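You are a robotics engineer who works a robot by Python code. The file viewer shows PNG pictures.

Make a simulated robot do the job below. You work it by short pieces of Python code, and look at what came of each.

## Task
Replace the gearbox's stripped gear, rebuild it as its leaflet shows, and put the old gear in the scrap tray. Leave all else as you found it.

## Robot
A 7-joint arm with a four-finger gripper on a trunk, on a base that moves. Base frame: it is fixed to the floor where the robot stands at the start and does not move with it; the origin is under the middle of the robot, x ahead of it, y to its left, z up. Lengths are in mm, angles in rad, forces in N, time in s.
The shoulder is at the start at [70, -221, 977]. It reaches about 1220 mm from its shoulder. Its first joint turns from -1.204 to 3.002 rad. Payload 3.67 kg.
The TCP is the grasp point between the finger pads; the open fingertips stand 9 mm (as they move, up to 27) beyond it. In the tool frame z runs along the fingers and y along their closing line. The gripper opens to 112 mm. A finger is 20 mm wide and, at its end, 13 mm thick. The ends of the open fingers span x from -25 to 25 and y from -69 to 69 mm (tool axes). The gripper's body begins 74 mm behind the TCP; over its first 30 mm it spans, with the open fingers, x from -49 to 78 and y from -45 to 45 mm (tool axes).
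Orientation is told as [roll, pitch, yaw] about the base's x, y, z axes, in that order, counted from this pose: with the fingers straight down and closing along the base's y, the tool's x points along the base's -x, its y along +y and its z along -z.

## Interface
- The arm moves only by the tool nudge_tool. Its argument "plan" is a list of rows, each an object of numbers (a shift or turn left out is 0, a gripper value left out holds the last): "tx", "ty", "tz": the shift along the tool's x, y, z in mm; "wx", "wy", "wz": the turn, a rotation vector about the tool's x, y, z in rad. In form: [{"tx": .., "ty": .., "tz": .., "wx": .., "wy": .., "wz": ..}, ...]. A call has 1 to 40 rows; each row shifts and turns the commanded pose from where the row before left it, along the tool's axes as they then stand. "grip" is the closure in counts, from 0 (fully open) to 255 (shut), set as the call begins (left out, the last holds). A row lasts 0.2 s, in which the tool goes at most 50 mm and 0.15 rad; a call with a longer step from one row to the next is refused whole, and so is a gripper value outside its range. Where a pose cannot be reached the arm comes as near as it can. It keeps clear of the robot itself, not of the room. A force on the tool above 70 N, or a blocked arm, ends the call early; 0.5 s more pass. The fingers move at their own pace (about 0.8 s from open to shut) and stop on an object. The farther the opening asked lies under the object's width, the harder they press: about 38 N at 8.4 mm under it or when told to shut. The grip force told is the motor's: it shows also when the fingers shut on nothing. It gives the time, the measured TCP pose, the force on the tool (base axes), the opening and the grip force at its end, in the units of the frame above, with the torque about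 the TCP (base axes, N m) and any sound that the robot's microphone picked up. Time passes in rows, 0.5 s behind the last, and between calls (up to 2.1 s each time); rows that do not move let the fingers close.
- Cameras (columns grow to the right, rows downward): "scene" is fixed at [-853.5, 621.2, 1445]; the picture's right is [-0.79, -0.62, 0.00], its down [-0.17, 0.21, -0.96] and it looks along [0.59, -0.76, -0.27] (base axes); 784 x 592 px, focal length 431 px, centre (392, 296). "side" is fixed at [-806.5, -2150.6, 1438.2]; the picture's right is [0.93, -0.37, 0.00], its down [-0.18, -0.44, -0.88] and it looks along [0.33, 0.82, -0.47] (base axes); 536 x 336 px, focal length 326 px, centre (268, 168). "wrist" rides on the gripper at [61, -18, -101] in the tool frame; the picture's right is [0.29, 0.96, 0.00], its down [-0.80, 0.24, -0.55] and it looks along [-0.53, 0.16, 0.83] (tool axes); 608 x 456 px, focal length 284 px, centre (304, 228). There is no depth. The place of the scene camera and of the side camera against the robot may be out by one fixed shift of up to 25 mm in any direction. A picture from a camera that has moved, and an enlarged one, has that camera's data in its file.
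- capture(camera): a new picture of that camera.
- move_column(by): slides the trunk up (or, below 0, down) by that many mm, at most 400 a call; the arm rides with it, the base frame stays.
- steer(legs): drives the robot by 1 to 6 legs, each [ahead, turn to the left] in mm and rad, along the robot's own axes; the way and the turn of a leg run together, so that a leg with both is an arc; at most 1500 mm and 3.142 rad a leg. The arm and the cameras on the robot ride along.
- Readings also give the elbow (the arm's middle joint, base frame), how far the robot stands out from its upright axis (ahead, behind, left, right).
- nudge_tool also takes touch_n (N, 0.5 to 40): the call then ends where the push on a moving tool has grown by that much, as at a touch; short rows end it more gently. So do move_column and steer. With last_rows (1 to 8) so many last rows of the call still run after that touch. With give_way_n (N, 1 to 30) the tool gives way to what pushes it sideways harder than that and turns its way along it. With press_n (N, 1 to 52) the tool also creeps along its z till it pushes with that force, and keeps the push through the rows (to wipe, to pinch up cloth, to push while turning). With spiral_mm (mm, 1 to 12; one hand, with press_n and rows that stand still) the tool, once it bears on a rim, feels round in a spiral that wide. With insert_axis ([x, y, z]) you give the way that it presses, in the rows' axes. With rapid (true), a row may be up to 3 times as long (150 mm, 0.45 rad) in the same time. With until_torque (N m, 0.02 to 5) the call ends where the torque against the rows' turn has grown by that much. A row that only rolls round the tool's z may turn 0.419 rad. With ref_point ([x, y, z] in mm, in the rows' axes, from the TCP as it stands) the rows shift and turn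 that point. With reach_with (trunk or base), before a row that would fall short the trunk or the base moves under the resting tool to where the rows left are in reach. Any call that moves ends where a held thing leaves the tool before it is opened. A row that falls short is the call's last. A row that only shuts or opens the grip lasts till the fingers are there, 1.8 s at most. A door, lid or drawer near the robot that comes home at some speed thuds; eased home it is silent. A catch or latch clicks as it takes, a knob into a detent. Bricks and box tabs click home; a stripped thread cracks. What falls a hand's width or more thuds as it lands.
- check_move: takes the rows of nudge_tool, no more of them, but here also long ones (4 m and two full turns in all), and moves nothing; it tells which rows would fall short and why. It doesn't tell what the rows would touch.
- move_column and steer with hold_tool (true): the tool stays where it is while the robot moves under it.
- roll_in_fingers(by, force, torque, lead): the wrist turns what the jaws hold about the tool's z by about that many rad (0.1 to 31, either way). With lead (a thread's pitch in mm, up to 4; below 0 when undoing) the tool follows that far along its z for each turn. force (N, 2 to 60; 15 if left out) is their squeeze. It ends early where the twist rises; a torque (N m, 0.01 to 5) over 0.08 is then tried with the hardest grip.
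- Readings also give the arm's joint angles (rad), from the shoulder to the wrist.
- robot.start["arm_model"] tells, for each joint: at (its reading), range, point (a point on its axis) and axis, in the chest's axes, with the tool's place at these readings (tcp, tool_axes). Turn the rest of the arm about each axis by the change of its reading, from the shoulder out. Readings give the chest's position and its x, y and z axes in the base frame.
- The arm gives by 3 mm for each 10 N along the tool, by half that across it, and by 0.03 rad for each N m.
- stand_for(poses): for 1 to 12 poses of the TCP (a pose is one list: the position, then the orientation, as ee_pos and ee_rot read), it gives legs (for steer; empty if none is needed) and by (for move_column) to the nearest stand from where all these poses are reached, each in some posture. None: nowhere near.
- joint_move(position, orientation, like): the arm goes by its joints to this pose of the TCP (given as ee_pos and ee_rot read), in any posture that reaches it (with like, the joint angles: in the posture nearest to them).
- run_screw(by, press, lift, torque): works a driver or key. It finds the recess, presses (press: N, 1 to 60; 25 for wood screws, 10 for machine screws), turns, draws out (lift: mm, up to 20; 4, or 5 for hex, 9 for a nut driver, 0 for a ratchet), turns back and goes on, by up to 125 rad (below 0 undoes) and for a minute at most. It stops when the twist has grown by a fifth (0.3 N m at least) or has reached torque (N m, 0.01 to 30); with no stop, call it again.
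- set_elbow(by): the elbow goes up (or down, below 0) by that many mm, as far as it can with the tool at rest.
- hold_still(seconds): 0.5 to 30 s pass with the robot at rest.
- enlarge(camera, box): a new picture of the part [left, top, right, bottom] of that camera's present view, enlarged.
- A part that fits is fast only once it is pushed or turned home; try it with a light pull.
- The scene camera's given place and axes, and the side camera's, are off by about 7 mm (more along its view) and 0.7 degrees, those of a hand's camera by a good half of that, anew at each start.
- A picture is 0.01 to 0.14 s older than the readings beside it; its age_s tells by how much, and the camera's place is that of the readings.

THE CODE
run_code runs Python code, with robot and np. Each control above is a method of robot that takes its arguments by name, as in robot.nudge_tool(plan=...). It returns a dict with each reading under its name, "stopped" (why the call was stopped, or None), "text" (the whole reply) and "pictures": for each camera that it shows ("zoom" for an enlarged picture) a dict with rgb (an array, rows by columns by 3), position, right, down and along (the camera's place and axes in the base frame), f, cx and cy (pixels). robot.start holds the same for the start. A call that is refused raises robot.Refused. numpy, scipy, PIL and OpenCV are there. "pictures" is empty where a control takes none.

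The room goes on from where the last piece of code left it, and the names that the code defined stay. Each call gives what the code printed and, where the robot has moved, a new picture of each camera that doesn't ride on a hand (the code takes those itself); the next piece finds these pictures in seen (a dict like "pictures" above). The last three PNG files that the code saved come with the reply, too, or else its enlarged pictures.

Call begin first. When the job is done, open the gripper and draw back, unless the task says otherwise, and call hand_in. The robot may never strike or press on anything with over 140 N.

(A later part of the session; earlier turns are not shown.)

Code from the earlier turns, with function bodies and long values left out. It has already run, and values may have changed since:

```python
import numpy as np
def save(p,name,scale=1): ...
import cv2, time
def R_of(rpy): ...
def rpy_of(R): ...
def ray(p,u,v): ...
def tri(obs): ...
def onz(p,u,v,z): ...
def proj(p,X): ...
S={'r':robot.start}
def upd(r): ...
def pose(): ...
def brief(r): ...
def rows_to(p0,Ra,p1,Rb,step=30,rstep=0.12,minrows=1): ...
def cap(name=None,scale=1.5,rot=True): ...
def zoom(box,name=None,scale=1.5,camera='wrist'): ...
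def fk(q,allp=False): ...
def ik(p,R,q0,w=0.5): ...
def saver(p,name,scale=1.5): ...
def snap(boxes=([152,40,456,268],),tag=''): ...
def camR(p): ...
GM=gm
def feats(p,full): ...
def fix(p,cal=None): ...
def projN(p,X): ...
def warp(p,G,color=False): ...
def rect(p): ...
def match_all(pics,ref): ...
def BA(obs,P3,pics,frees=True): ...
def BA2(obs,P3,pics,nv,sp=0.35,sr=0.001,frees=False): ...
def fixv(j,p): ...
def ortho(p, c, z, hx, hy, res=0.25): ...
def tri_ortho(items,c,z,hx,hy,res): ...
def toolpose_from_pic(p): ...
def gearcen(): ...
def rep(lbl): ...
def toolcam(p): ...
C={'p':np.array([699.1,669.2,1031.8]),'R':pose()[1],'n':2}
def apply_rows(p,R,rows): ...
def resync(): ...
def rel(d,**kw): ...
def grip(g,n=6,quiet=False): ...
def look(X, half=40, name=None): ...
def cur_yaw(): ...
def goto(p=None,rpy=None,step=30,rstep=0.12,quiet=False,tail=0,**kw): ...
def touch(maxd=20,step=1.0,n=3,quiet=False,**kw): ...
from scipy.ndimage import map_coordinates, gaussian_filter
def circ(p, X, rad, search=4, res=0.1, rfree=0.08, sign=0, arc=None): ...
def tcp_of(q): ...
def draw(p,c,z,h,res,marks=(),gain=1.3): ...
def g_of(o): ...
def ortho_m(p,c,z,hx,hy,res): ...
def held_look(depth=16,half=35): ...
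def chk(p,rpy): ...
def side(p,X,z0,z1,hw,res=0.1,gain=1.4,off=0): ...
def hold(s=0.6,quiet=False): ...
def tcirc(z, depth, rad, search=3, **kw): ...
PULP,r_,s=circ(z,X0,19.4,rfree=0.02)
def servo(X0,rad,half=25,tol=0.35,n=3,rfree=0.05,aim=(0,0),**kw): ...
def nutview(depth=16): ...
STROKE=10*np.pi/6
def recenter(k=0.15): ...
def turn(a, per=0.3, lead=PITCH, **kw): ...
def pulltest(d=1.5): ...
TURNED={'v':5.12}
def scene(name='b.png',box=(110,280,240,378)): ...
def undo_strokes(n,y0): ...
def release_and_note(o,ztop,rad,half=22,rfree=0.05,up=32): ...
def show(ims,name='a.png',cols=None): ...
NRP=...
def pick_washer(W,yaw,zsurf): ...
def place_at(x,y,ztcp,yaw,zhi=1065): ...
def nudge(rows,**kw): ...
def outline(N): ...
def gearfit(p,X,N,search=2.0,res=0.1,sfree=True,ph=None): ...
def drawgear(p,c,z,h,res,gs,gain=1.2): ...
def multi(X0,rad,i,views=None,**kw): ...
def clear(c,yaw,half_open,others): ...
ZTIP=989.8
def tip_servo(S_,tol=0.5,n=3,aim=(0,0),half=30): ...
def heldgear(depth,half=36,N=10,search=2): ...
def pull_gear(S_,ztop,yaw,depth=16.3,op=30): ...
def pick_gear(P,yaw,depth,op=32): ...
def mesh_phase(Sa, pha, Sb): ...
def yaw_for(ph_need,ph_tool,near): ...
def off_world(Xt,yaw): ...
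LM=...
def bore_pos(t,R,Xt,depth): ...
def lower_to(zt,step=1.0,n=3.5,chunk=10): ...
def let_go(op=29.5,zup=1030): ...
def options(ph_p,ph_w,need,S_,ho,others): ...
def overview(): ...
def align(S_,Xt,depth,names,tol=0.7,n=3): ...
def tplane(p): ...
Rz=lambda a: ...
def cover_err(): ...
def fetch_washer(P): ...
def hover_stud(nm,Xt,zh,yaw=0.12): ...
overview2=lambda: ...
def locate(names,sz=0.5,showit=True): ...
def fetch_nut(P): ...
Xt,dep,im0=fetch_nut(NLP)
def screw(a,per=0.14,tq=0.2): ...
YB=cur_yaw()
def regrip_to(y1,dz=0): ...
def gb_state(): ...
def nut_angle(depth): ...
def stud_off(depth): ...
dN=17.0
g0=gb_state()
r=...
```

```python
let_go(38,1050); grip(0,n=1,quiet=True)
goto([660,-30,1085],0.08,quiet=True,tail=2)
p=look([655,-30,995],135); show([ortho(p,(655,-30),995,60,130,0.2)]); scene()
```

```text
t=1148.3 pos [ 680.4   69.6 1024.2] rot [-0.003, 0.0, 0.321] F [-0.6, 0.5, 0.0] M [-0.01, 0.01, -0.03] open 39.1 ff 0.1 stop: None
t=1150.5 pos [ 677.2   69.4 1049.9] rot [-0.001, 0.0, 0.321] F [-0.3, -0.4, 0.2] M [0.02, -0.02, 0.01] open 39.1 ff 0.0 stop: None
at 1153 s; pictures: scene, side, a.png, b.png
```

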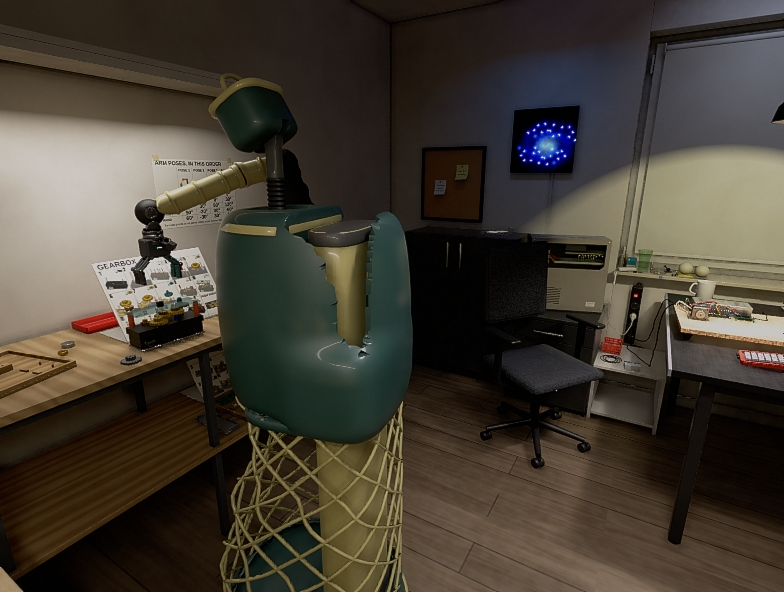

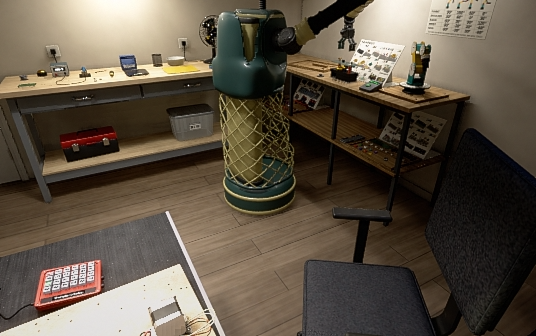

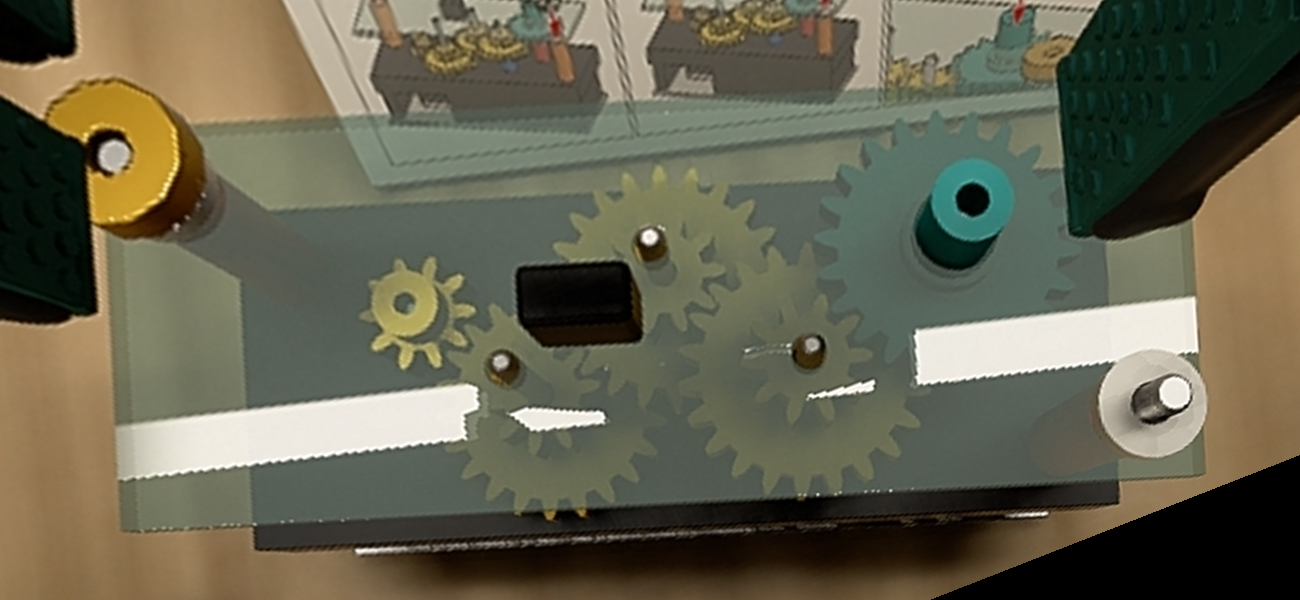

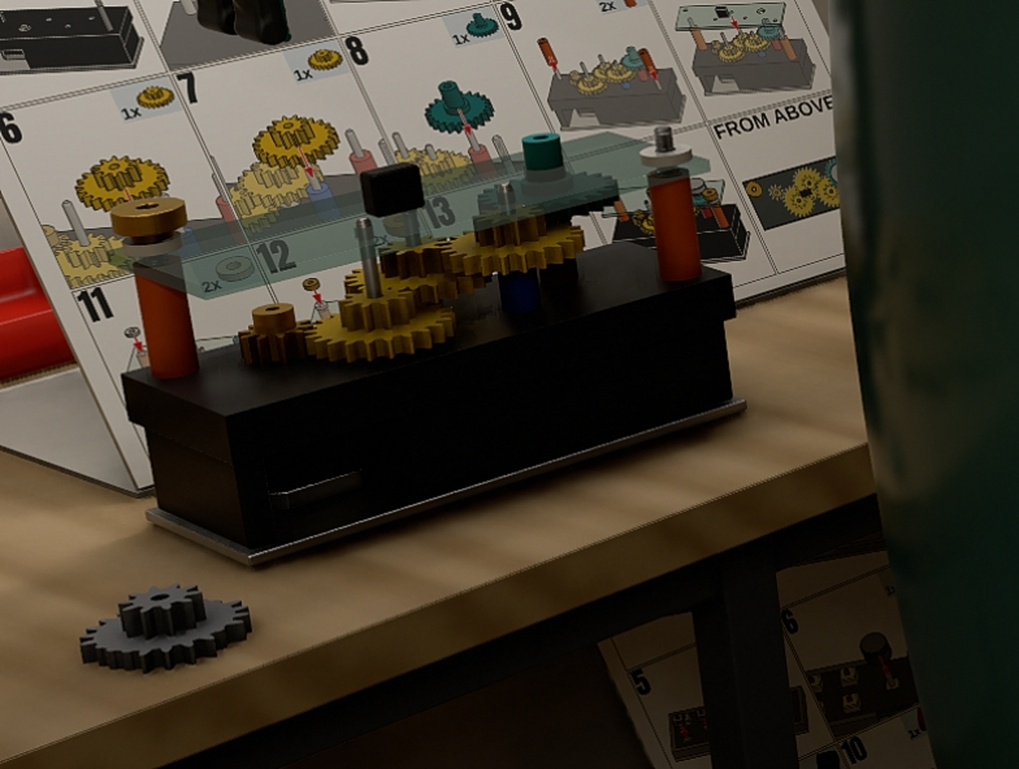

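```python
guess={'S1':[643.3,0.4,ZTIP],'S2':[668.9,-31,ZTIP],'S3':[646.6,-63.3,ZTIP],'R':[634.2,-132.5,1003.2],'HB':[672.2,-94,1000.3]}
RAD={'S1':1.45,'S2':1.45,'S3':1.45,'R':2.98,'HB':3.35}
def find(n,X0,search=3.5):
    z=look(X0,12); X,r_,s=circ(z,np.array(X0,float),RAD[n],search=search,rfree=0.08,sign=(1 if n=='HB' else -1),res=0.06); return z,X,r_,s
OB={k:[] for k in guess}
for yaw,x,y in [(0.08,660,-60),(1.65,655,-100),(3.2,650,-80),(4.0,645,-110),(1.65,650,-70),(-1.2,655,-70)]:
    goto([x,y,1085],yaw,quiet=True,tail=2)
    row={}
    for k,X0 in guess.items():
        uv=proj(fix(cap()),X0)
        if not(15<uv[0]<590 and 15<uv[1]<330) or GM[int(uv[1]),int(uv[0])]: continue
        z,X,r_,s=find(k,X0)
        if s>9.5 and abs(r_/RAD[k]-1)<0.08: row[k]=X; OB[k].append((z,*proj(z,X)))
    print(yaw,{k:v[:2].round(2).tolist() for k,v in row.items()})
for k in OB:
    if len(OB[k])>1: print(k,tri(OB[k]))
```

```text
0.08 {'S1': [642.2, 1.72], 'S2': [667.82, -28.83], 'R': [633.58, -131.23], 'HB': [671.73, -93.02]}
1.65 {'S1': [642.27, 1.18], 'S2': [668.61, -29.21], 'S3': [646.42, -62.6], 'R': [633.92, -131.88], 'HB': [672.18, -93.55]}
3.2 {'S1': [642.89, 1.2], 'S2': [668.57, -29.49], 'S3': [646.34, -62.99], 'HB': [672.15, -94.02]}
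4.0 {'S3': [646.65, -63.02], 'R': [634.28, -132.1], 'HB': [672.41, -93.84]}
1.65 {'S1': [641.8, -0.43], 'S2': [667.98, -30.91], 'S3': [645.82, -64.31], 'R': [633.35, -133.52], 'HB': [671.59, -95.31]}
-1.2 {'S1': [643.27, -0.62], 'S2': [668.92, -31.2], 'S3': [646.85, -64.6], 'R': [634.5, -133.81], 'HB': [672.66, -95.44]}
S1 (array([642.51,   0.31, 990.49]), [1.16, 0.27, 0.92, 1.2, 1.2])
S2 (array([668.33, -30.08, 990.36]), [1.3, 0.53, 0.63, 1.05, 1.16])
S3 (array([646.53, -63.61, 990.88]), [0.46, 0.66, 0.69, 1.17, 0.76])
R (array([ 633.97, -132.33, 1003.89]), [1.32, 0.37, 0.63, 1.27, 1.0])
HB (array([ 672.08,  -94.15, 1000.75]), [1.24, 0.44, 0.26, 0.52, 1.32, 1.09])
at 1173 s; pictures: scene, side, 1594_zoom.png, 1597_zoom.png, 1600_zoom.png
```

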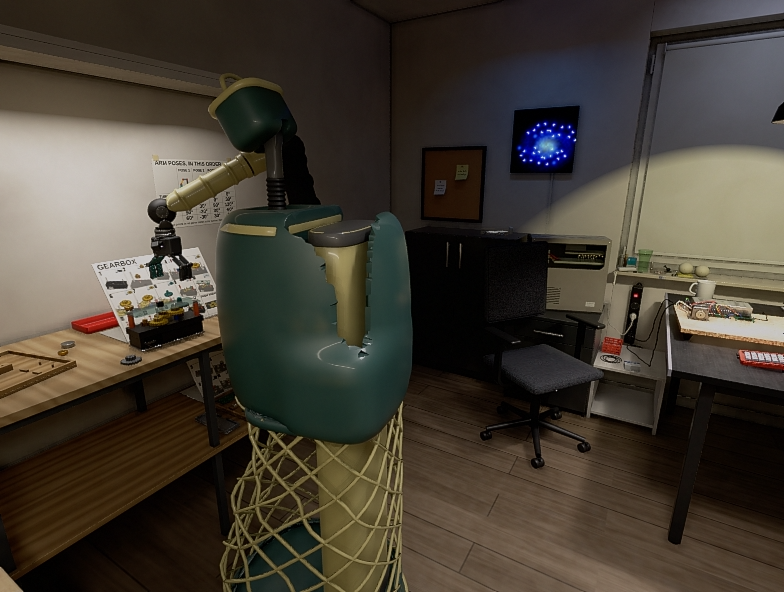

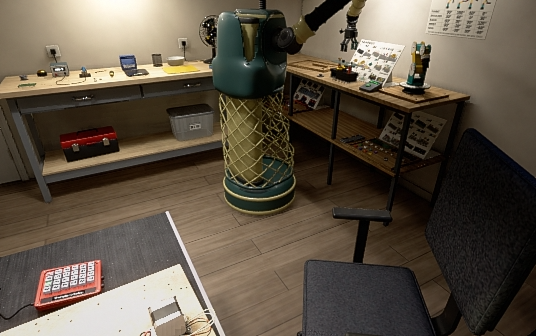

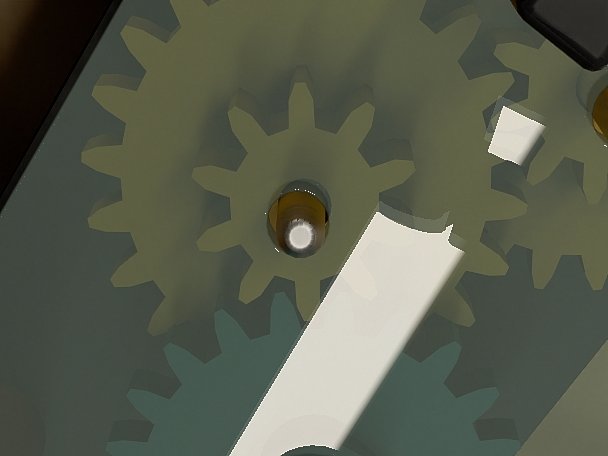

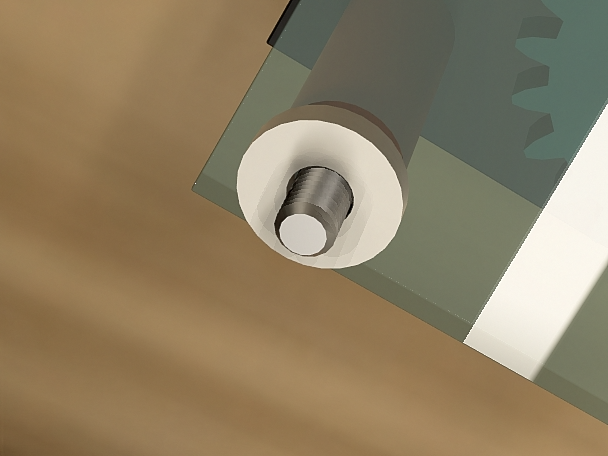

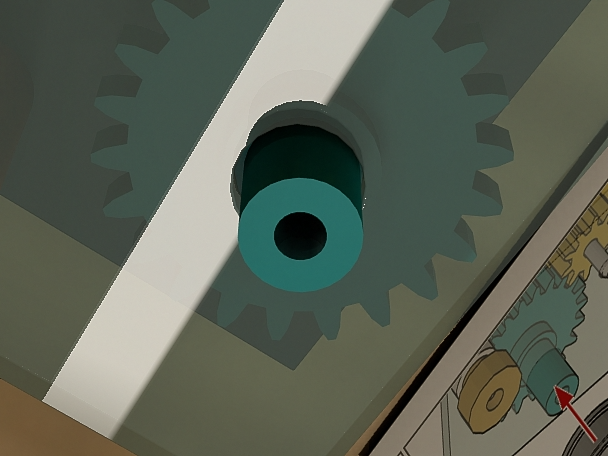

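```python
LM['HB']=(np.array([672.1,-94.2,1000.3]),3.35); LM['R']=(np.array([633.93,-132.45,1003.2]),2.98)
LM['S3']=(np.array([646.32,-63.3,ZTIP]),1.45); LM['S2']=(np.array([668.43,-29.85,ZTIP]),1.45); LM['S1']=(np.array([642.5,0.6,ZTIP]),1.45)
def locate(names,sz=0.5,showit=True):
    p=fix(cap()); t,R=tcp_of(p)
    zprior=(C['p'][2]*2+S['r']['ee_pos'][2]+t[2])/4-t[2]
    A=np.diag([1e-3,1e-3,1/sz**2]);bb=np.array([0,0,zprior/sz**2]);ims=[];rows=[]
    for n in names:
        X0,rad=LM[n]; uv=proj(p,X0)
        if not(12<uv[0]<596 and 12<uv[1]<400): continue
        z=look(X0,10); X,r_,s=circ(z,X0,rad,search=3,rfree=0.1,sign=(1 if n=='HB' else -1),res=0.05)
        if s<9 or abs(r_/rad-1)>0.08: print('   drop',n,r_,s); continue
        d=X-z['position'];d/=np.linalg.norm(d);M=np.eye(3)-np.outer(d,d); sg=0.25
        A=A+M/sg**2;bb=bb+M@(X0-X)/sg**2; rows.append((n,M,X0-X,r_,s)); ims.append(draw(z,X0,X0[2],7,0.05,[(X,r_)],1.0))
    if not rows: print('  no landmarks'); return C['p'].copy(),R
    dl=np.linalg.solve(A,bb)
    for n,M,e,r_,s in rows: print('   ',n,'raw',e[:2],'res %.2f r %.2f s %.1f'%(np.linalg.norm(M@(e-dl)),r_,s))
    print('  true tcp',t+dl,'cmd',C['p'],'rpy',np.round(rpy_of(R),4).tolist())
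    if showit: show(ims,'c.png')
    return t+dl,R
Xt,dep,im0=fetch_nut(NRP)
goto([640,-100,1080],2.0,quiet=True)
hover_stud('R',Xt,1003.2+14+dep+3,yaw=3.7); print(S['r']['joint angles'])
e=align(LM['R'][0][:2],Xt,dep+14,['HB','S3','S2'],tol=0.6)
show([im0,cv2.resize(cap()['rgb'][::-1,::-1],(666,500))])
```

```text
servo X [786.83 245.98 876.  ] r 4.41 s 10.1 d [-2.   -1.74]
  servo X [786.28 245.74 876.  ] r 4.37 s 10.1 d [-0.56  0.58]
  servo X [786.21 246.54 876.  ] r 4.39 s 10.7 d [0.84 0.64]
t=1184.4 pos [784.8 245.3 891.9] rot [0.001, -0.004, 0.121] F [0.8, 0.3, 0.1] M [0.02, 0.01, 0.0] open 38.3 ff 0.0 stop: None
  servo X [786.44 245.96 876.  ] r 4.40 s 10.0 d [0.54 0.35]
t=1186.4 pos [785.8 244.  893. ] rot [0.003, -0.004, 0.121] F [1.0, -0.1, 0.5] M [0.0, -0.01, -0.02] open 24.0 ff 37.4 stop: None
dep 16.619811684345336 (array([-0.17,  0.06, 16.62]), np.float64(4.392082411681699), np.float64(9.583062280042858))
t=1199.6 pos [ 635.1 -132.3 1035.4] rot [0.0, 0.001, -2.579] F [0.4, -0.1, 0.0] M [0.0, 0.04, -0.02] open 24.0 ff 38.1 stop: None
[2.145, 1.143, 1.059, 2.149, -1.37, -1.468, -2.386]
    HB raw [ 0.78 -0.97] res 0.14 r 3.39 s 12.2
    S3 raw [ 1.07 -1.52] res 0.14 r 1.51 s 15.8
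  true tcp [ 635.45 -132.81 1036.47] cmd [ 634.2  -132.3  1036.61] rpy [0.0013, -0.0007, -2.579]
  err [-1.41  0.56]
    HB raw [-0.31 -0.78] res 0.07 r 3.33 s 13.0
    S3 raw [-0.31 -0.91] res 0.07 r 1.49 s 15.8
  true tcp [ 634.25 -132.95 1036.74] cmd [ 633.18 -132.08 1036.68] rpy [0.0049, -0.0, -2.5788]
  err [-0.29  0.78]
    HB raw [-0.91 -0.36] res 0.06 r 3.37 s 13.0
    S3 raw [-0.82 -0.49] res 0.06 r 1.50 s 15.5
  true tcp [ 634.3  -131.37 1037.24] cmd [ 633.14 -131.33 1036.88] rpy [0.0042, -0.0003, -2.5788]
  err [-0.32 -0.82]
at 1201 s; pictures: scene, side, c.png, a.png
```

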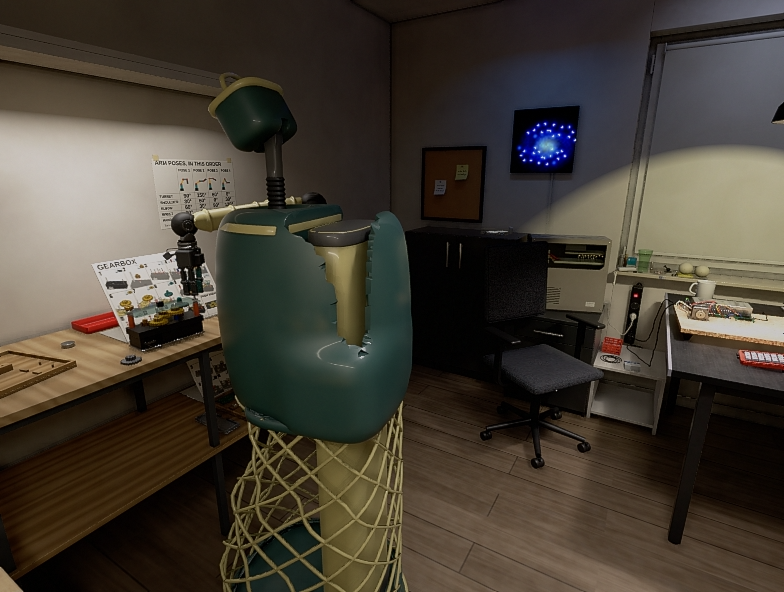

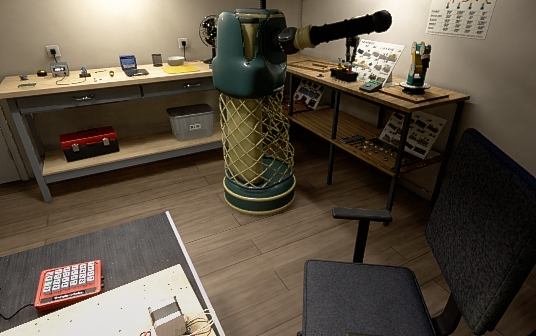

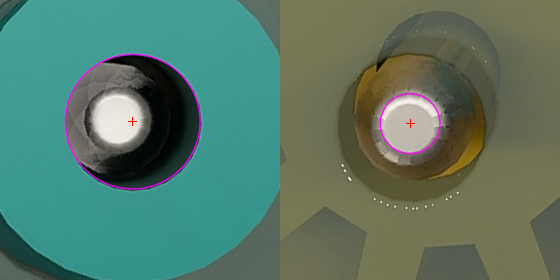

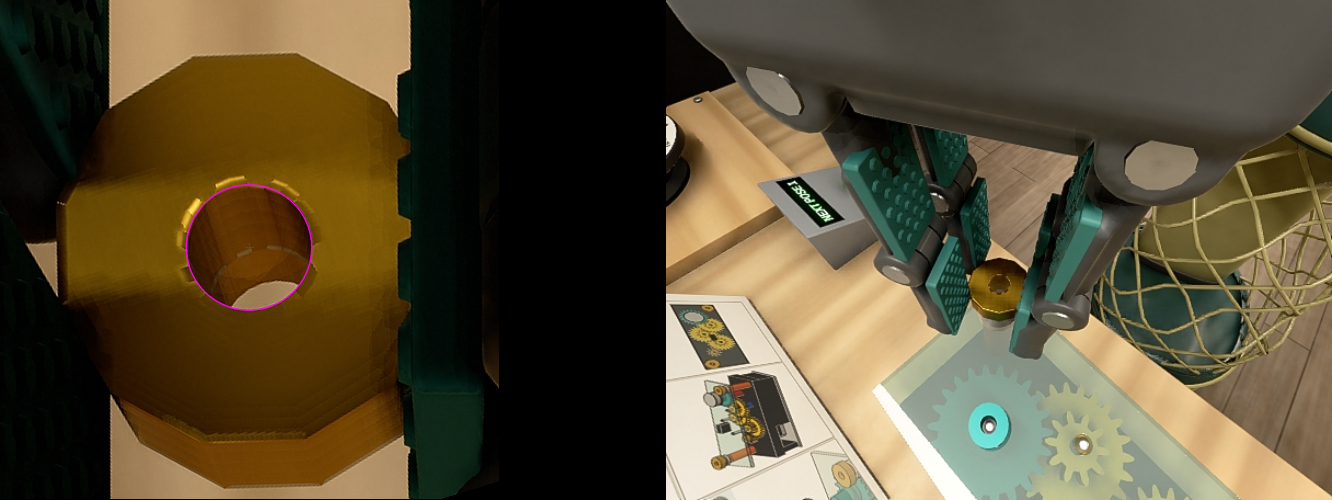

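```python
rel([-0.25,-0.4,0],quiet=True,tail=1)
r=lower_to(1024,step=0.5,chunk=6,n=3); hold()
if C['p'][2]<1031:
    recenter(); nudge([dict(tz=1.0)]); hold()
    TURNED['v']=0
    for k in range(3):
        r=screw(1.5,per=0.12); F=np.array(hold(0.5,True)['force']); print(F)
        if r['stopped']: break
        if np.hypot(*F[:2])>2: rel([0.15*F[0],0.15*F[1],0],quiet=True)
    print(pulltest(2.0)); nudge([dict(tz=2.0)]); hold()
show([nutview(dep)]); scene()
```

```text
t=1203.6 pos [ 632.1 -131.9 1034. ] rot [0.0, 0.0, -2.579] F [0.5, 0.1, -0.3] M [0.01, 0.01, -0.01] open 24.0 ff 38.1 stop: stopped in row 10: the force on the tool changed by as much as was asked; the commanded pose now lies on the row's line, as far along as the tool got
t=1204.2 pos [ 632.1 -131.9 1034. ] rot [0.0, 0.0, -2.579] F [-0.4, 0.5, -0.2] M [0.0, -0.04, 0.04] open 24.0 ff 38.1 stop: None
  hole [-0.26 -0.04 16.62] r 4.50 stud offs [0.56 1.05 0.  ] r 3.08 s 3.0
at 1204 s; pictures: scene, side, a.png, b.png
```

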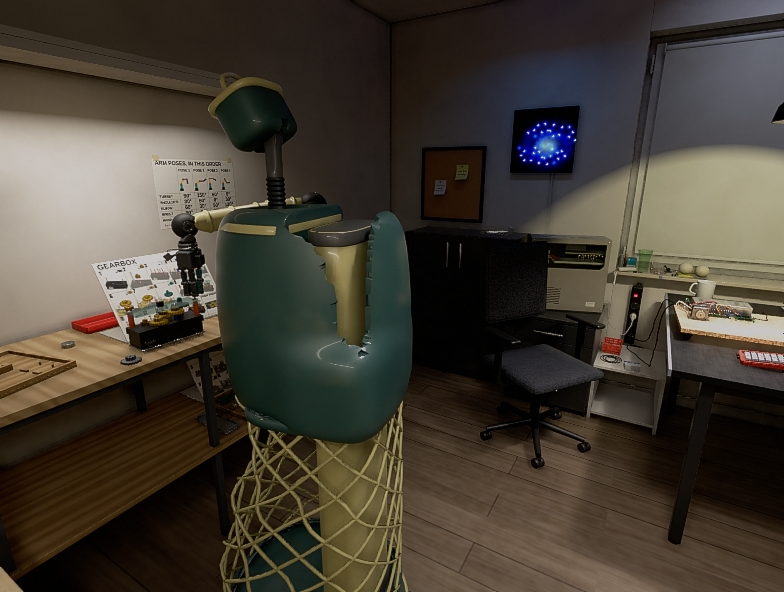

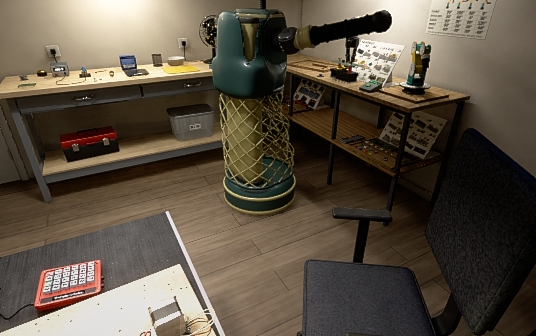

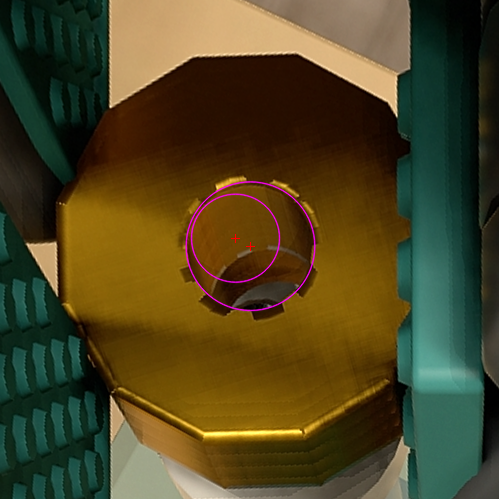

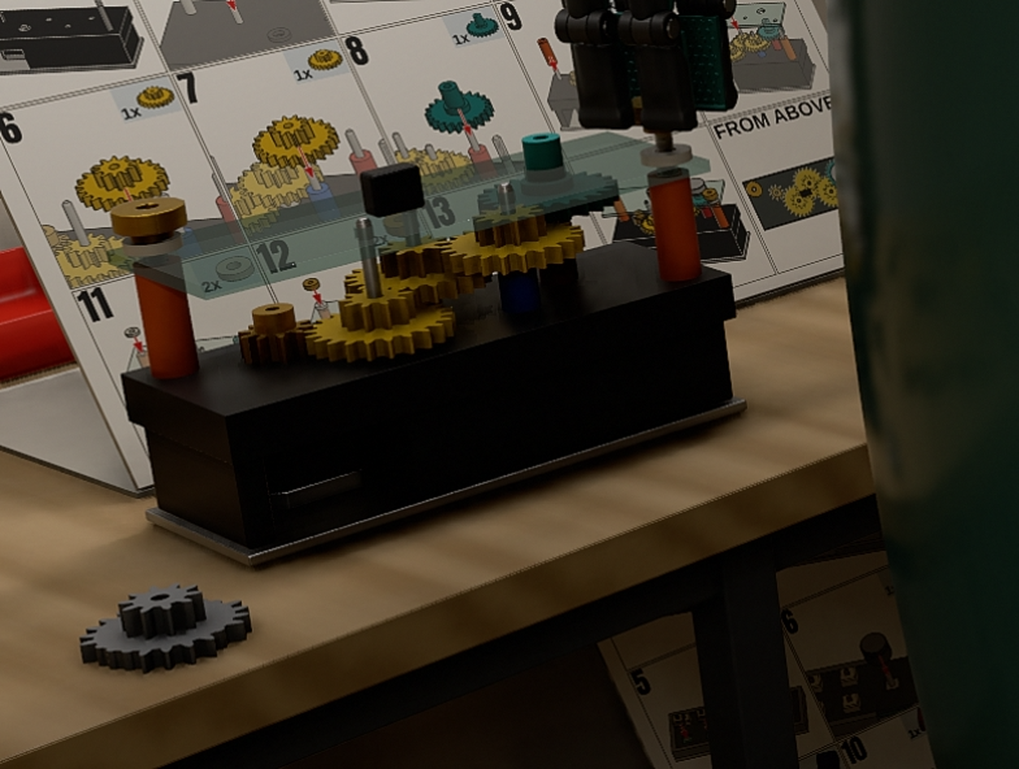

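```python
t,R=locate(['HB','S3']); e=LM['R'][0][:2]-bore_pos(t,R,Xt,dep+14)[:2]; print('err',e)
nudge([dict(tz=-1.2)])
e=align(LM['R'][0][:2],Xt,dep+14,['HB','S3'],tol=0.5,n=4)
r=lower_to(1024,step=0.4,chunk=4,n=3); hold()
t,R=locate(['HB','S3']); e=LM['R'][0][:2]-bore_pos(t,R,Xt,dep+14)[:2]; print('err',e)
```

```text
HB raw [ 0.79 -0.73] res 0.04 r 3.29 s 13.0
    S3 raw [ 0.54 -0.54] res 0.04 r 1.48 s 15.8
  true tcp [ 632.78 -131.56 1033.52] cmd [ 632.91 -131.71 1034.  ] rpy [0.0024, -0.0002, -2.5792]
err [ 1.23 -0.68]
    HB raw [ 0.86 -0.8 ] res 0.07 r 3.29 s 13.0
    S3 raw [ 0.58 -0.6 ] res 0.07 r 1.47 s 15.8
  true tcp [ 633.24 -132.11 1034.17] cmd [ 632.8  -131.94 1034.93] rpy [0.0021, -0.0003, -2.5793]
  err [ 0.77 -0.13]
    HB raw [ 0.86 -0.82] res 0.04 r 3.30 s 13.8
    S3 raw [ 0.58 -0.6 ] res 0.04 r 1.48 s 15.6
  true tcp [ 633.22 -132.13 1033.72] cmd [ 633.42 -132.11 1034.5 ] rpy [0.0024, -0.0002, -2.5793]
  err [ 0.79 -0.11]
    HB raw [ 0.85 -0.79] res 0.05 r 3.29 s 12.3
    S3 raw [ 0.58 -0.57] res 0.05 r 1.47 s 15.4
  true tcp [ 633.21 -132.08 1033.6 ] cmd [ 633.93 -132.21 1034.24] rpy [0.0023, -0.0001, -2.5793]
  err [ 0.8  -0.16]
    HB raw [0.16 0.64] res 0.06 r 3.43 s 12.7
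    S3 raw [0.18 0.49] res 0.06 r 1.50 s 15.2
  true tcp [ 634.73 -131.98 1034.95] cmd [ 634.53 -132.42 1034.52] rpy [0.0027, -0.0014, -2.5797]
  err [-0.7  -0.23]
t=1208.4 pos [ 633.9 -133.2 1030.7] rot [0.002, 0.0, -2.579] F [-0.6, 0.4, 0.2] M [0.0, 0.0, 0.01] open 24.0 ff 37.7 stop: None
t=1210.9 pos [ 634.5 -133.5 1028.4] rot [0.002, -0.002, -2.581] F [-1.7, 0.5, -0.3] M [-0.02, 0.07, 0.02] open 24.0 ff 38.0 stop: stopped in row 6: the force on the tool changed by as much as was asked; the commanded pose now lies on the row's line, as far along as the tool got
t=1211.5 pos [ 634.5 -133.5 1028.4] rot [0.002, -0.002, -2.581] F [-2.7, 0.4, -0.7] M [0.06, 0.03, 0.02] open 24.0 ff 37.5 stop: None
    HB raw [-0.73 -0.59] res 0.05 r 3.32 s 12.6
    S3 raw [-0.69 -0.68] res 0.05 r 1.49 s 15.6
  true tcp [ 634.42 -132.5  1028.7 ] cmd [ 634.43 -132.54 1028.4 ] rpy [0.0021, -0.0017, -2.5778]
err [-0.37  0.28]
at 1211 s; pictures: scene, side, c.png
```

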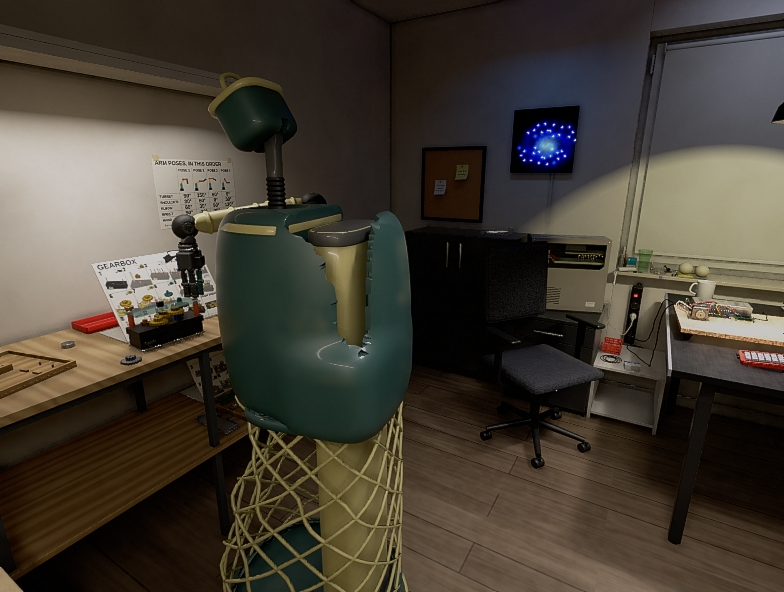

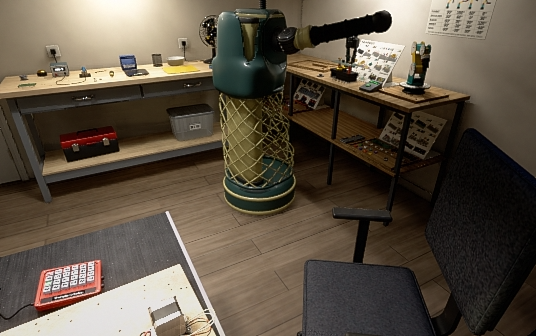

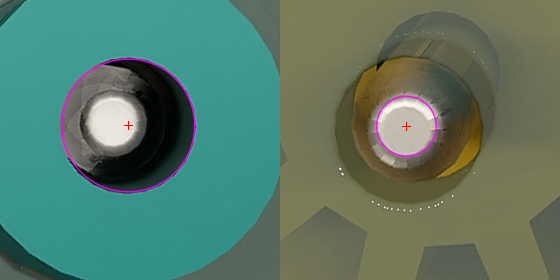

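```python
def ease():
    F=np.array(hold(0.5,True)['force']); d=np.array([0.15*F[0],0.15*F[1],0.2*F[2]])
    if np.linalg.norm(F)>1.8: rel(d,quiet=True)
    return F
def stroke(total,seg=1.31,per=0.11,tq=0.25):
    n=int(round(total/seg))
    for k in range(n):
        r=screw(total/n,per=per,tq=tq)
        if r['stopped']: return r
        ease()
    return r
rel([-0.4,0.05,0],quiet=True); nudge([dict(tz=1.0)]); hold()
TURNED['v']=0
r=stroke(4.7)
print(pulltest(2.0)); nudge([dict(tz=2.0)]); hold(); print(cur_yaw(),S['r']['joint angles'])
```

```text
t=1212.8 pos [ 633.9 -133.1 1027.3] rot [0.002, -0.002, -2.577] F [-3.7, 2.3, -0.2] M [-0.02, 0.01, 0.01] open 23.5 ff 38.0 stop: None
t=1215.4 pos [ 634.  -133.2 1027. ] rot [0.003, 0.0, 2.526] F [-1.4, -1.1, -0.3] M [-0.05, 0.01, 0.06] open 23.5 ff 37.8 stop: None
   turned 1.175855361237601
t=1218.8 pos [ 633.9 -133.3 1026.8] rot [0.003, 0.001, 1.352] F [-3.3, 1.1, -2.8] M [0.03, 0.03, 0.03] open 23.5 ff 37.5 stop: None
   turned 2.3508553160318715
t=1222.3 pos [ 633.4 -132.6 1026.3] rot [0.002, -0.002, 0.174] F [0.8, -0.5, 0.4] M [-0.02, -0.05, 0.0] open 23.5 ff 37.6 stop: None
   turned 3.5265118280059813
t=1225.7 pos [ 633.5 -132.5 1026.1] rot [0.002, 0.003, -1.001] F [-2.4, 2.4, -1.7] M [0.0, 0.01, 0.03] open 23.5 ff 38.0 stop: None
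   turned 4.701511676666955
(-1.2, -7.5)
t=1229.1 pos [ 633.5 -132.6 1026.1] rot [0.0, 0.003, -1.001] F [-2.2, 2.7, -1.1] M [-0.03, 0.02, 0.04] open 23.5 ff 37.9 stop: None
-0.9983729978744227 [2.346, 1.077, 0.791, 2.154, -1.318, -1.332, 2.288]
at 1229 s; pictures: scene, side
```

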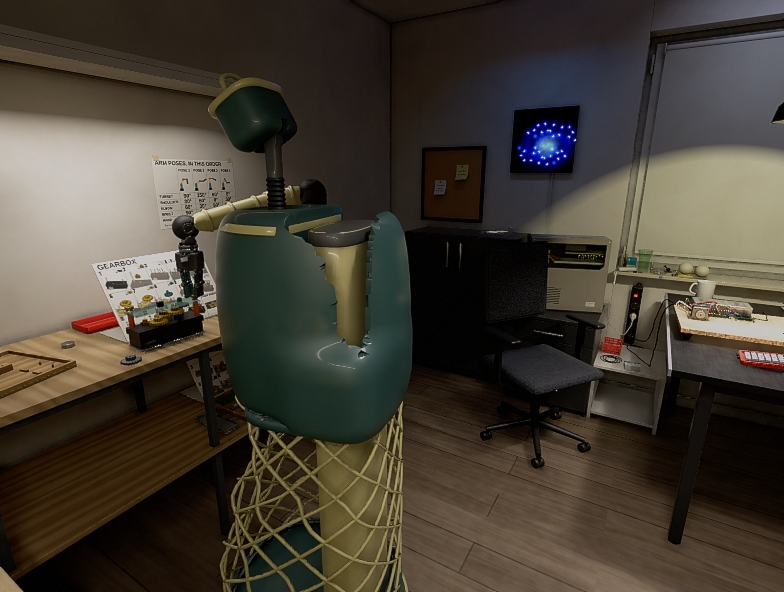

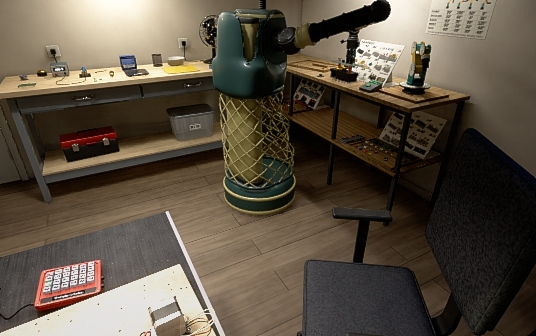

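```python
ST=3*np.pi/2
ease(); YB=cur_yaw()
import io,contextlib
for i in range(4):
    print(regrip_to(YB+ST),S['r']['joint angles'][6])
    with contextlib.redirect_stdout(io.StringIO()): r=stroke(ST)
    brief(r); print(TURNED['v'])
    if r['stopped']: break
show([nutview(dep)]); scene()
```

```text
[ 0.9 -4.6  1.2] -2.396
t=1248.5 pos [ 634.  -132.9 1026.5] rot [-0.001, 0.001, -1.0] F [0.1, -0.6, -0.5] M [-0.01, -0.04, -0.02] open 23.6 ff 37.3 stop: None
9.414987395559638
[ 1.2 -1.5  2. ] -2.393
t=1267.9 pos [ 632.4 -132.1 1027.7] rot [-0.001, -0.002, -1.009] F [-2.8, -3.0, 0.4] M [-0.01, 0.0, 0.04] open 23.7 ff 37.9 stop: None
14.128256367509328
[ 0.2  0.5 -0.4] -2.395
t=1287.8 pos [ 632.4 -133.3 1027.6] rot [-0.002, 0.002, -1.004] F [-0.2, -1.9, 0.5] M [-0.03, -0.06, 0.03] open 23.6 ff 37.6 stop: None
18.841127907804086
[ 1.2 -2.5  0.4] -2.393
t=1309.4 pos [ 633.2 -132.3 1028.3] rot [0.003, -0.002, -1.006] F [-0.4, -1.0, -3.4] M [0.01, -0.07, -0.01] open 23.4 ff 38.4 stop: None
23.55445410168256
  hole [ 1.66 -0.58 16.62] r 4.39 stud offs [-1.67 -0.44  0.  ] r 2.83 s 20.6
at 1310 s; pictures: scene, side, a.png, b.png
```

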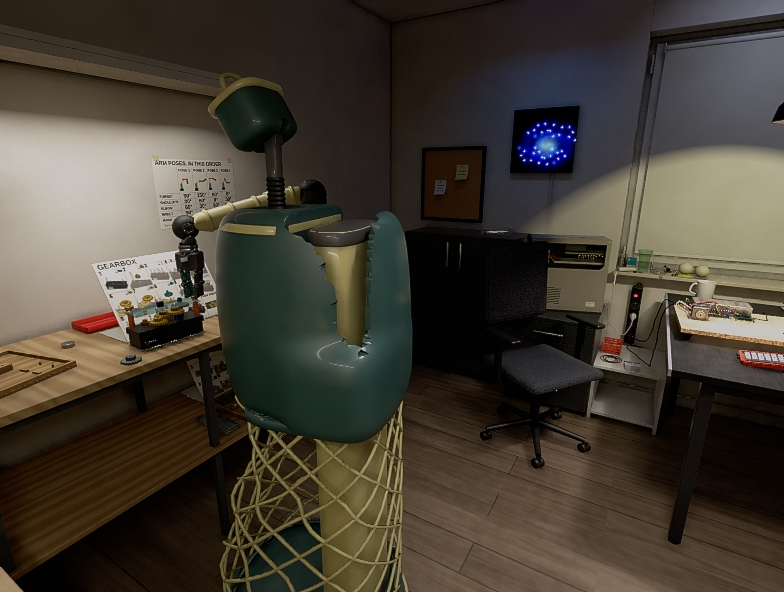

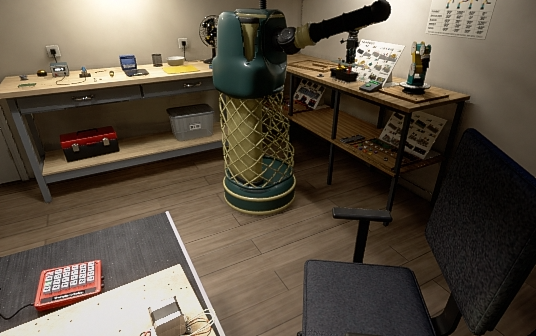

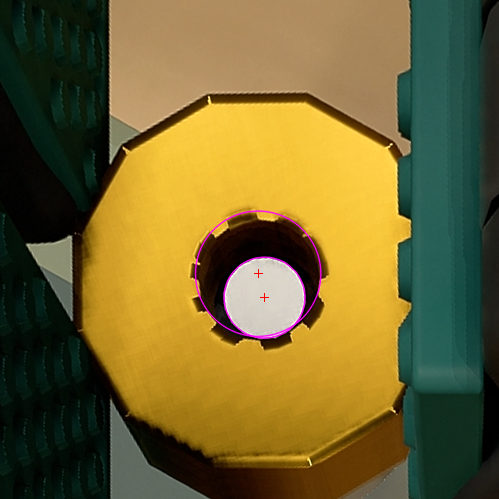

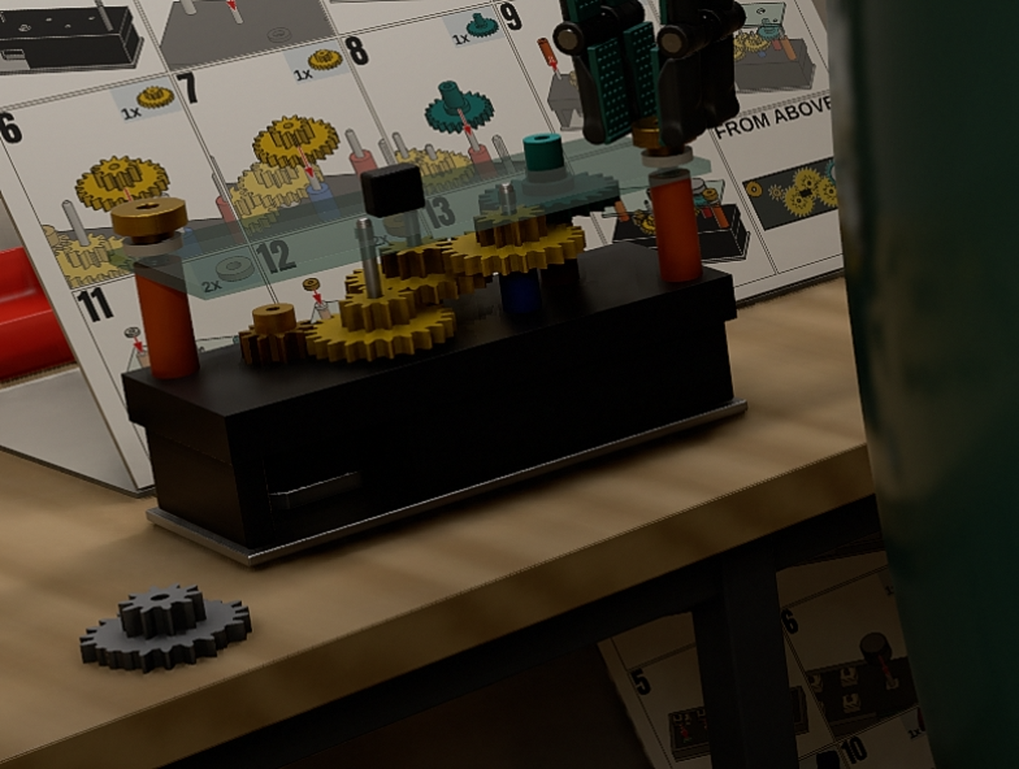

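```python
grip(g_of(36),n=2,quiet=True)
goto([C['p'][0],C['p'][1],1022.6],YB+ST,rstep=0.14,quiet=True)
z,X,r_=servo(np.array([*LM['R'][0][:2],1006.0]),4.35,tol=0.6,n=3)
grip(g_of(29),n=1,quiet=True); grip(255,n=3,quiet=True); print(recenter(),ease())
tot=0
while tot<4.5:
    d=0.36 if TURNED['v']+tot<26 and S['r']['moment'][2]<0.11 else 0.09
    n=4 if d>0.1 else 3
    nudge([dict(wz=d/n,tz=d/n*0.2)]*n); tot+=d; r=hold(0.5,True); F=np.array(r['force'])
    print('%.2f'%(TURNED['v']+tot),r['moment'][2],F,r['opening'])
    if r['moment'][2]>0.33: break
    if np.hypot(*F[:2])>2.8: rel([0.12*F[0],0.12*F[1],0],quiet=True)
TURNED['v']+=tot
print(stud_off(16.8)); show([nutview(16.8)])
```

```text
servo X [ 632.35 -131.95 1006.  ] r 4.45 s 8.8 d [-0.41  0.32]
[1.  1.5 0.1] [ 1.5  0.4 -0.7]
23.91 0.03 [-1.9  2.1  0.9] 23.5
24.27 0.01 [-0.9 -1.1 -1. ] 23.5
24.63 0.09 [ 0.2 -0.4 -0.2] 23.5
24.99 0.06 [-0.3 -0.9  0.6] 23.5
25.35 0.07 [-0.6 -1.5 -0.4] 23.5
25.71 0.13 [ 0.5 -1.1 -0.2] 23.5
25.80 0.12 [ 0.5 -1.1 -0.2] 23.5
25.89 0.09 [ 4.2 -1.3 -0.5] 23.5
26.25 0.12 [-2.   1.2 -1.2] 23.5
26.34 0.16 [-1.4  1.8 -0.5] 23.5
26.43 0.13 [-1.9  1.5  0. ] 24.0
26.52 0.18 [ 0.8 -1.4  0.1] 24.0
26.61 0.18 [-1.9 -3.2 -2.7] 24.0
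26.70 0.17 [-0.1 -0.7  0.9] 24.0
26.79 0.13 [-1.1  1.7 -0.3] 24.0
26.88 0.12 [ 0.5 -1.   0.5] 24.0
26.97 0.2 [-1.1  2.9  0.8] 24.0
27.06 0.58 [-1.2  1.4  0.2] 24.1
(array([-1.03, -0.32]), np.float64(9.6))
  hole [ 0.74 -0.23 16.8 ] r 4.31 stud offs [-1.04 -0.33  0.  ] r 2.85 s 10.2
at 1351 s; pictures: scene, side, a.png
```

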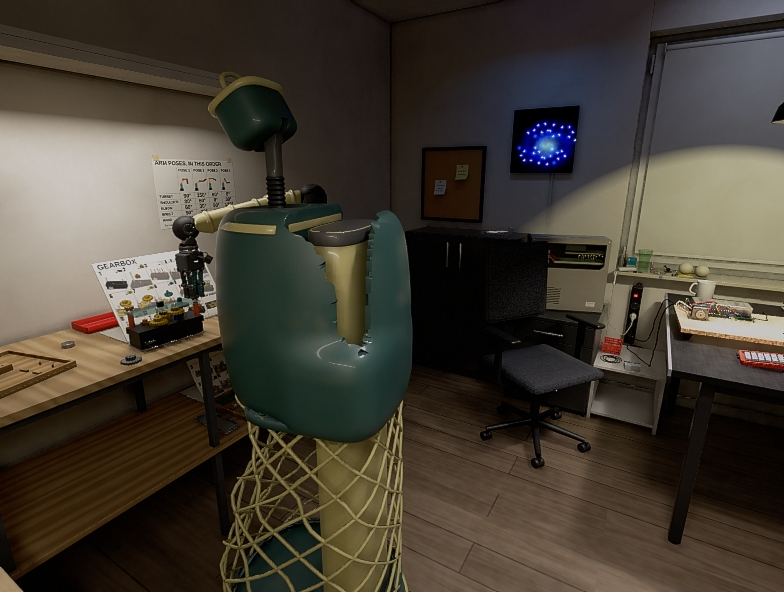

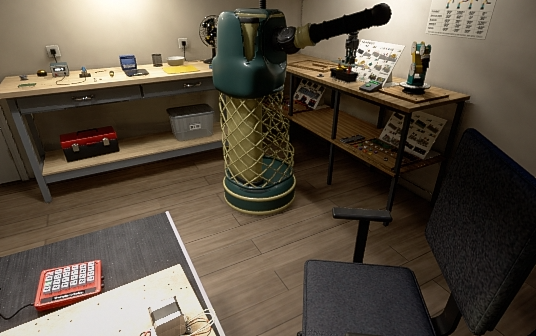

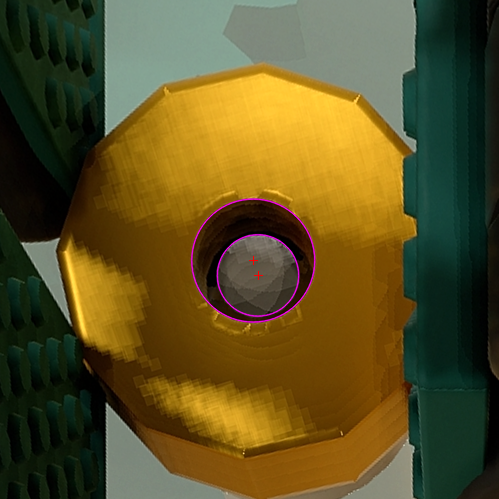

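```python
let_go(38,1050); grip(0,n=1,quiet=True)
RAD['NR']=4.35
guess={'S1':[642.5,0.6,ZTIP],'S2':[668.4,-29.9,ZTIP],'S3':[646.0,-63.3,ZTIP],'R':[633.0,-132.3,1003.2],'HB':[671.6,-94,1000.3]}
rowsv=[]
for yaw,x,y in [(0.72,665,-85),(1.65,655,-90),(0.08,665,-70)]:
    goto([x,y,1075],yaw,quiet=True,tail=2)
    row={}
    for k,X0 in guess.items():
        uv=proj(fix(cap()),X0)
        if not(15<uv[0]<590 and 15<uv[1]<330) or GM[int(uv[1]),int(uv[0])]: continue
        z,X,r_,s=find(k,X0)
        if s>9 and abs(r_/RAD[k]-1)<0.08: row[k]=X
    print(yaw,row['HB'],{k:(v-row['HB'])[:2].round(2).tolist() for k,v in row.items()}); rowsv.append(row)
HBn=np.mean([r_['HB'] for r_ in rowsv],0)
for k in guess:
    d=[r_[k]-r_['HB'] for r_ in rowsv if k in r_]
    if d: LM[k]=(HBn+np.mean(d,0),RAD[k])
print(LM)
goto([700,150,1080],0.12,quiet=True); grip(g_of(52),n=1,quiet=True)
goto([PULP[0],PULP[1],1080],0.12,quiet=True); goto([PULP[0],PULP[1],912],0.12,step=20,tail=1); print(S['r']['elbow'])
z,X,r_=servo(PULP,19.5,half=35,rfree=0.02,tol=0.8); show([draw(z,X,X[2],35,0.12,[(X,r_)],1.0)])
```

```text
t=1351.5 pos [ 632.5 -132.8 1024.9] rot [-0.003, -0.001, 0.193] F [0.3, 0.1, 0.0] M [0.02, -0.03, -0.02] open 38.6 ff 0.0 stop: None
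t=1353.8 pos [ 631.5 -132.  1051.8] rot [-0.003, -0.001, 0.193] F [-0.2, -0.8, 0.2] M [0.02, 0.0, 0.03] open 38.6 ff 0.0 stop: None
0.72 [ 671.03  -94.96 1000.3 ] {'S1': [-28.48, 94.85], 'S2': [-3.27, 64.14], 'S3': [-25.64, 31.03], 'R': [-38.44, -37.91], 'HB': [0.0, 0.0]}
1.65 [ 671.07  -94.84 1000.3 ] {'S2': [-3.1, 64.02], 'S3': [-25.51, 30.89], 'R': [-38.55, -37.91], 'HB': [0.0, 0.0]}
0.08 [ 670.67  -95.09 1000.3 ] {'S1': [-28.5, 94.68], 'S2': [-3.34, 63.98], 'S3': [-25.71, 30.97], 'R': [-38.54, -37.82], 'HB': [0.0, 0.0]}
{'S1': (array([642.43,  -0.19, 989.8 ]), 1.45), 'S2': (array([667.68, -30.92, 989.8 ]), 1.45), 'S3': (array([645.3, -64. , 989.8]), 1.45), 'S4': (array([671.69, -93.95, 989.8 ]), 1.45), 'L': (array([ 676. ,   71. , 1003.2]), 2.98), 'R': (array([ 632.42, -132.84, 1003.2 ]), 2.98), 'HB': (array([ 670.92,  -94.96, 1000.3 ]), 3.35)}
t=1369.3 pos [858.3 210.8 910.5] rot [-0.004, 0.003, 0.117] F [0.3, 0.2, -0.4] M [-0.01, -0.03, 0.0] open 52.0 ff 0.0 stop: None
[616.5, -177.6, 1282.8]
  servo X [858.63 209.89 876.2 ] r 19.83 s 10.7 d [ 0.26 -0.56]
at 1369 s; pictures: scene, side, a.png
```

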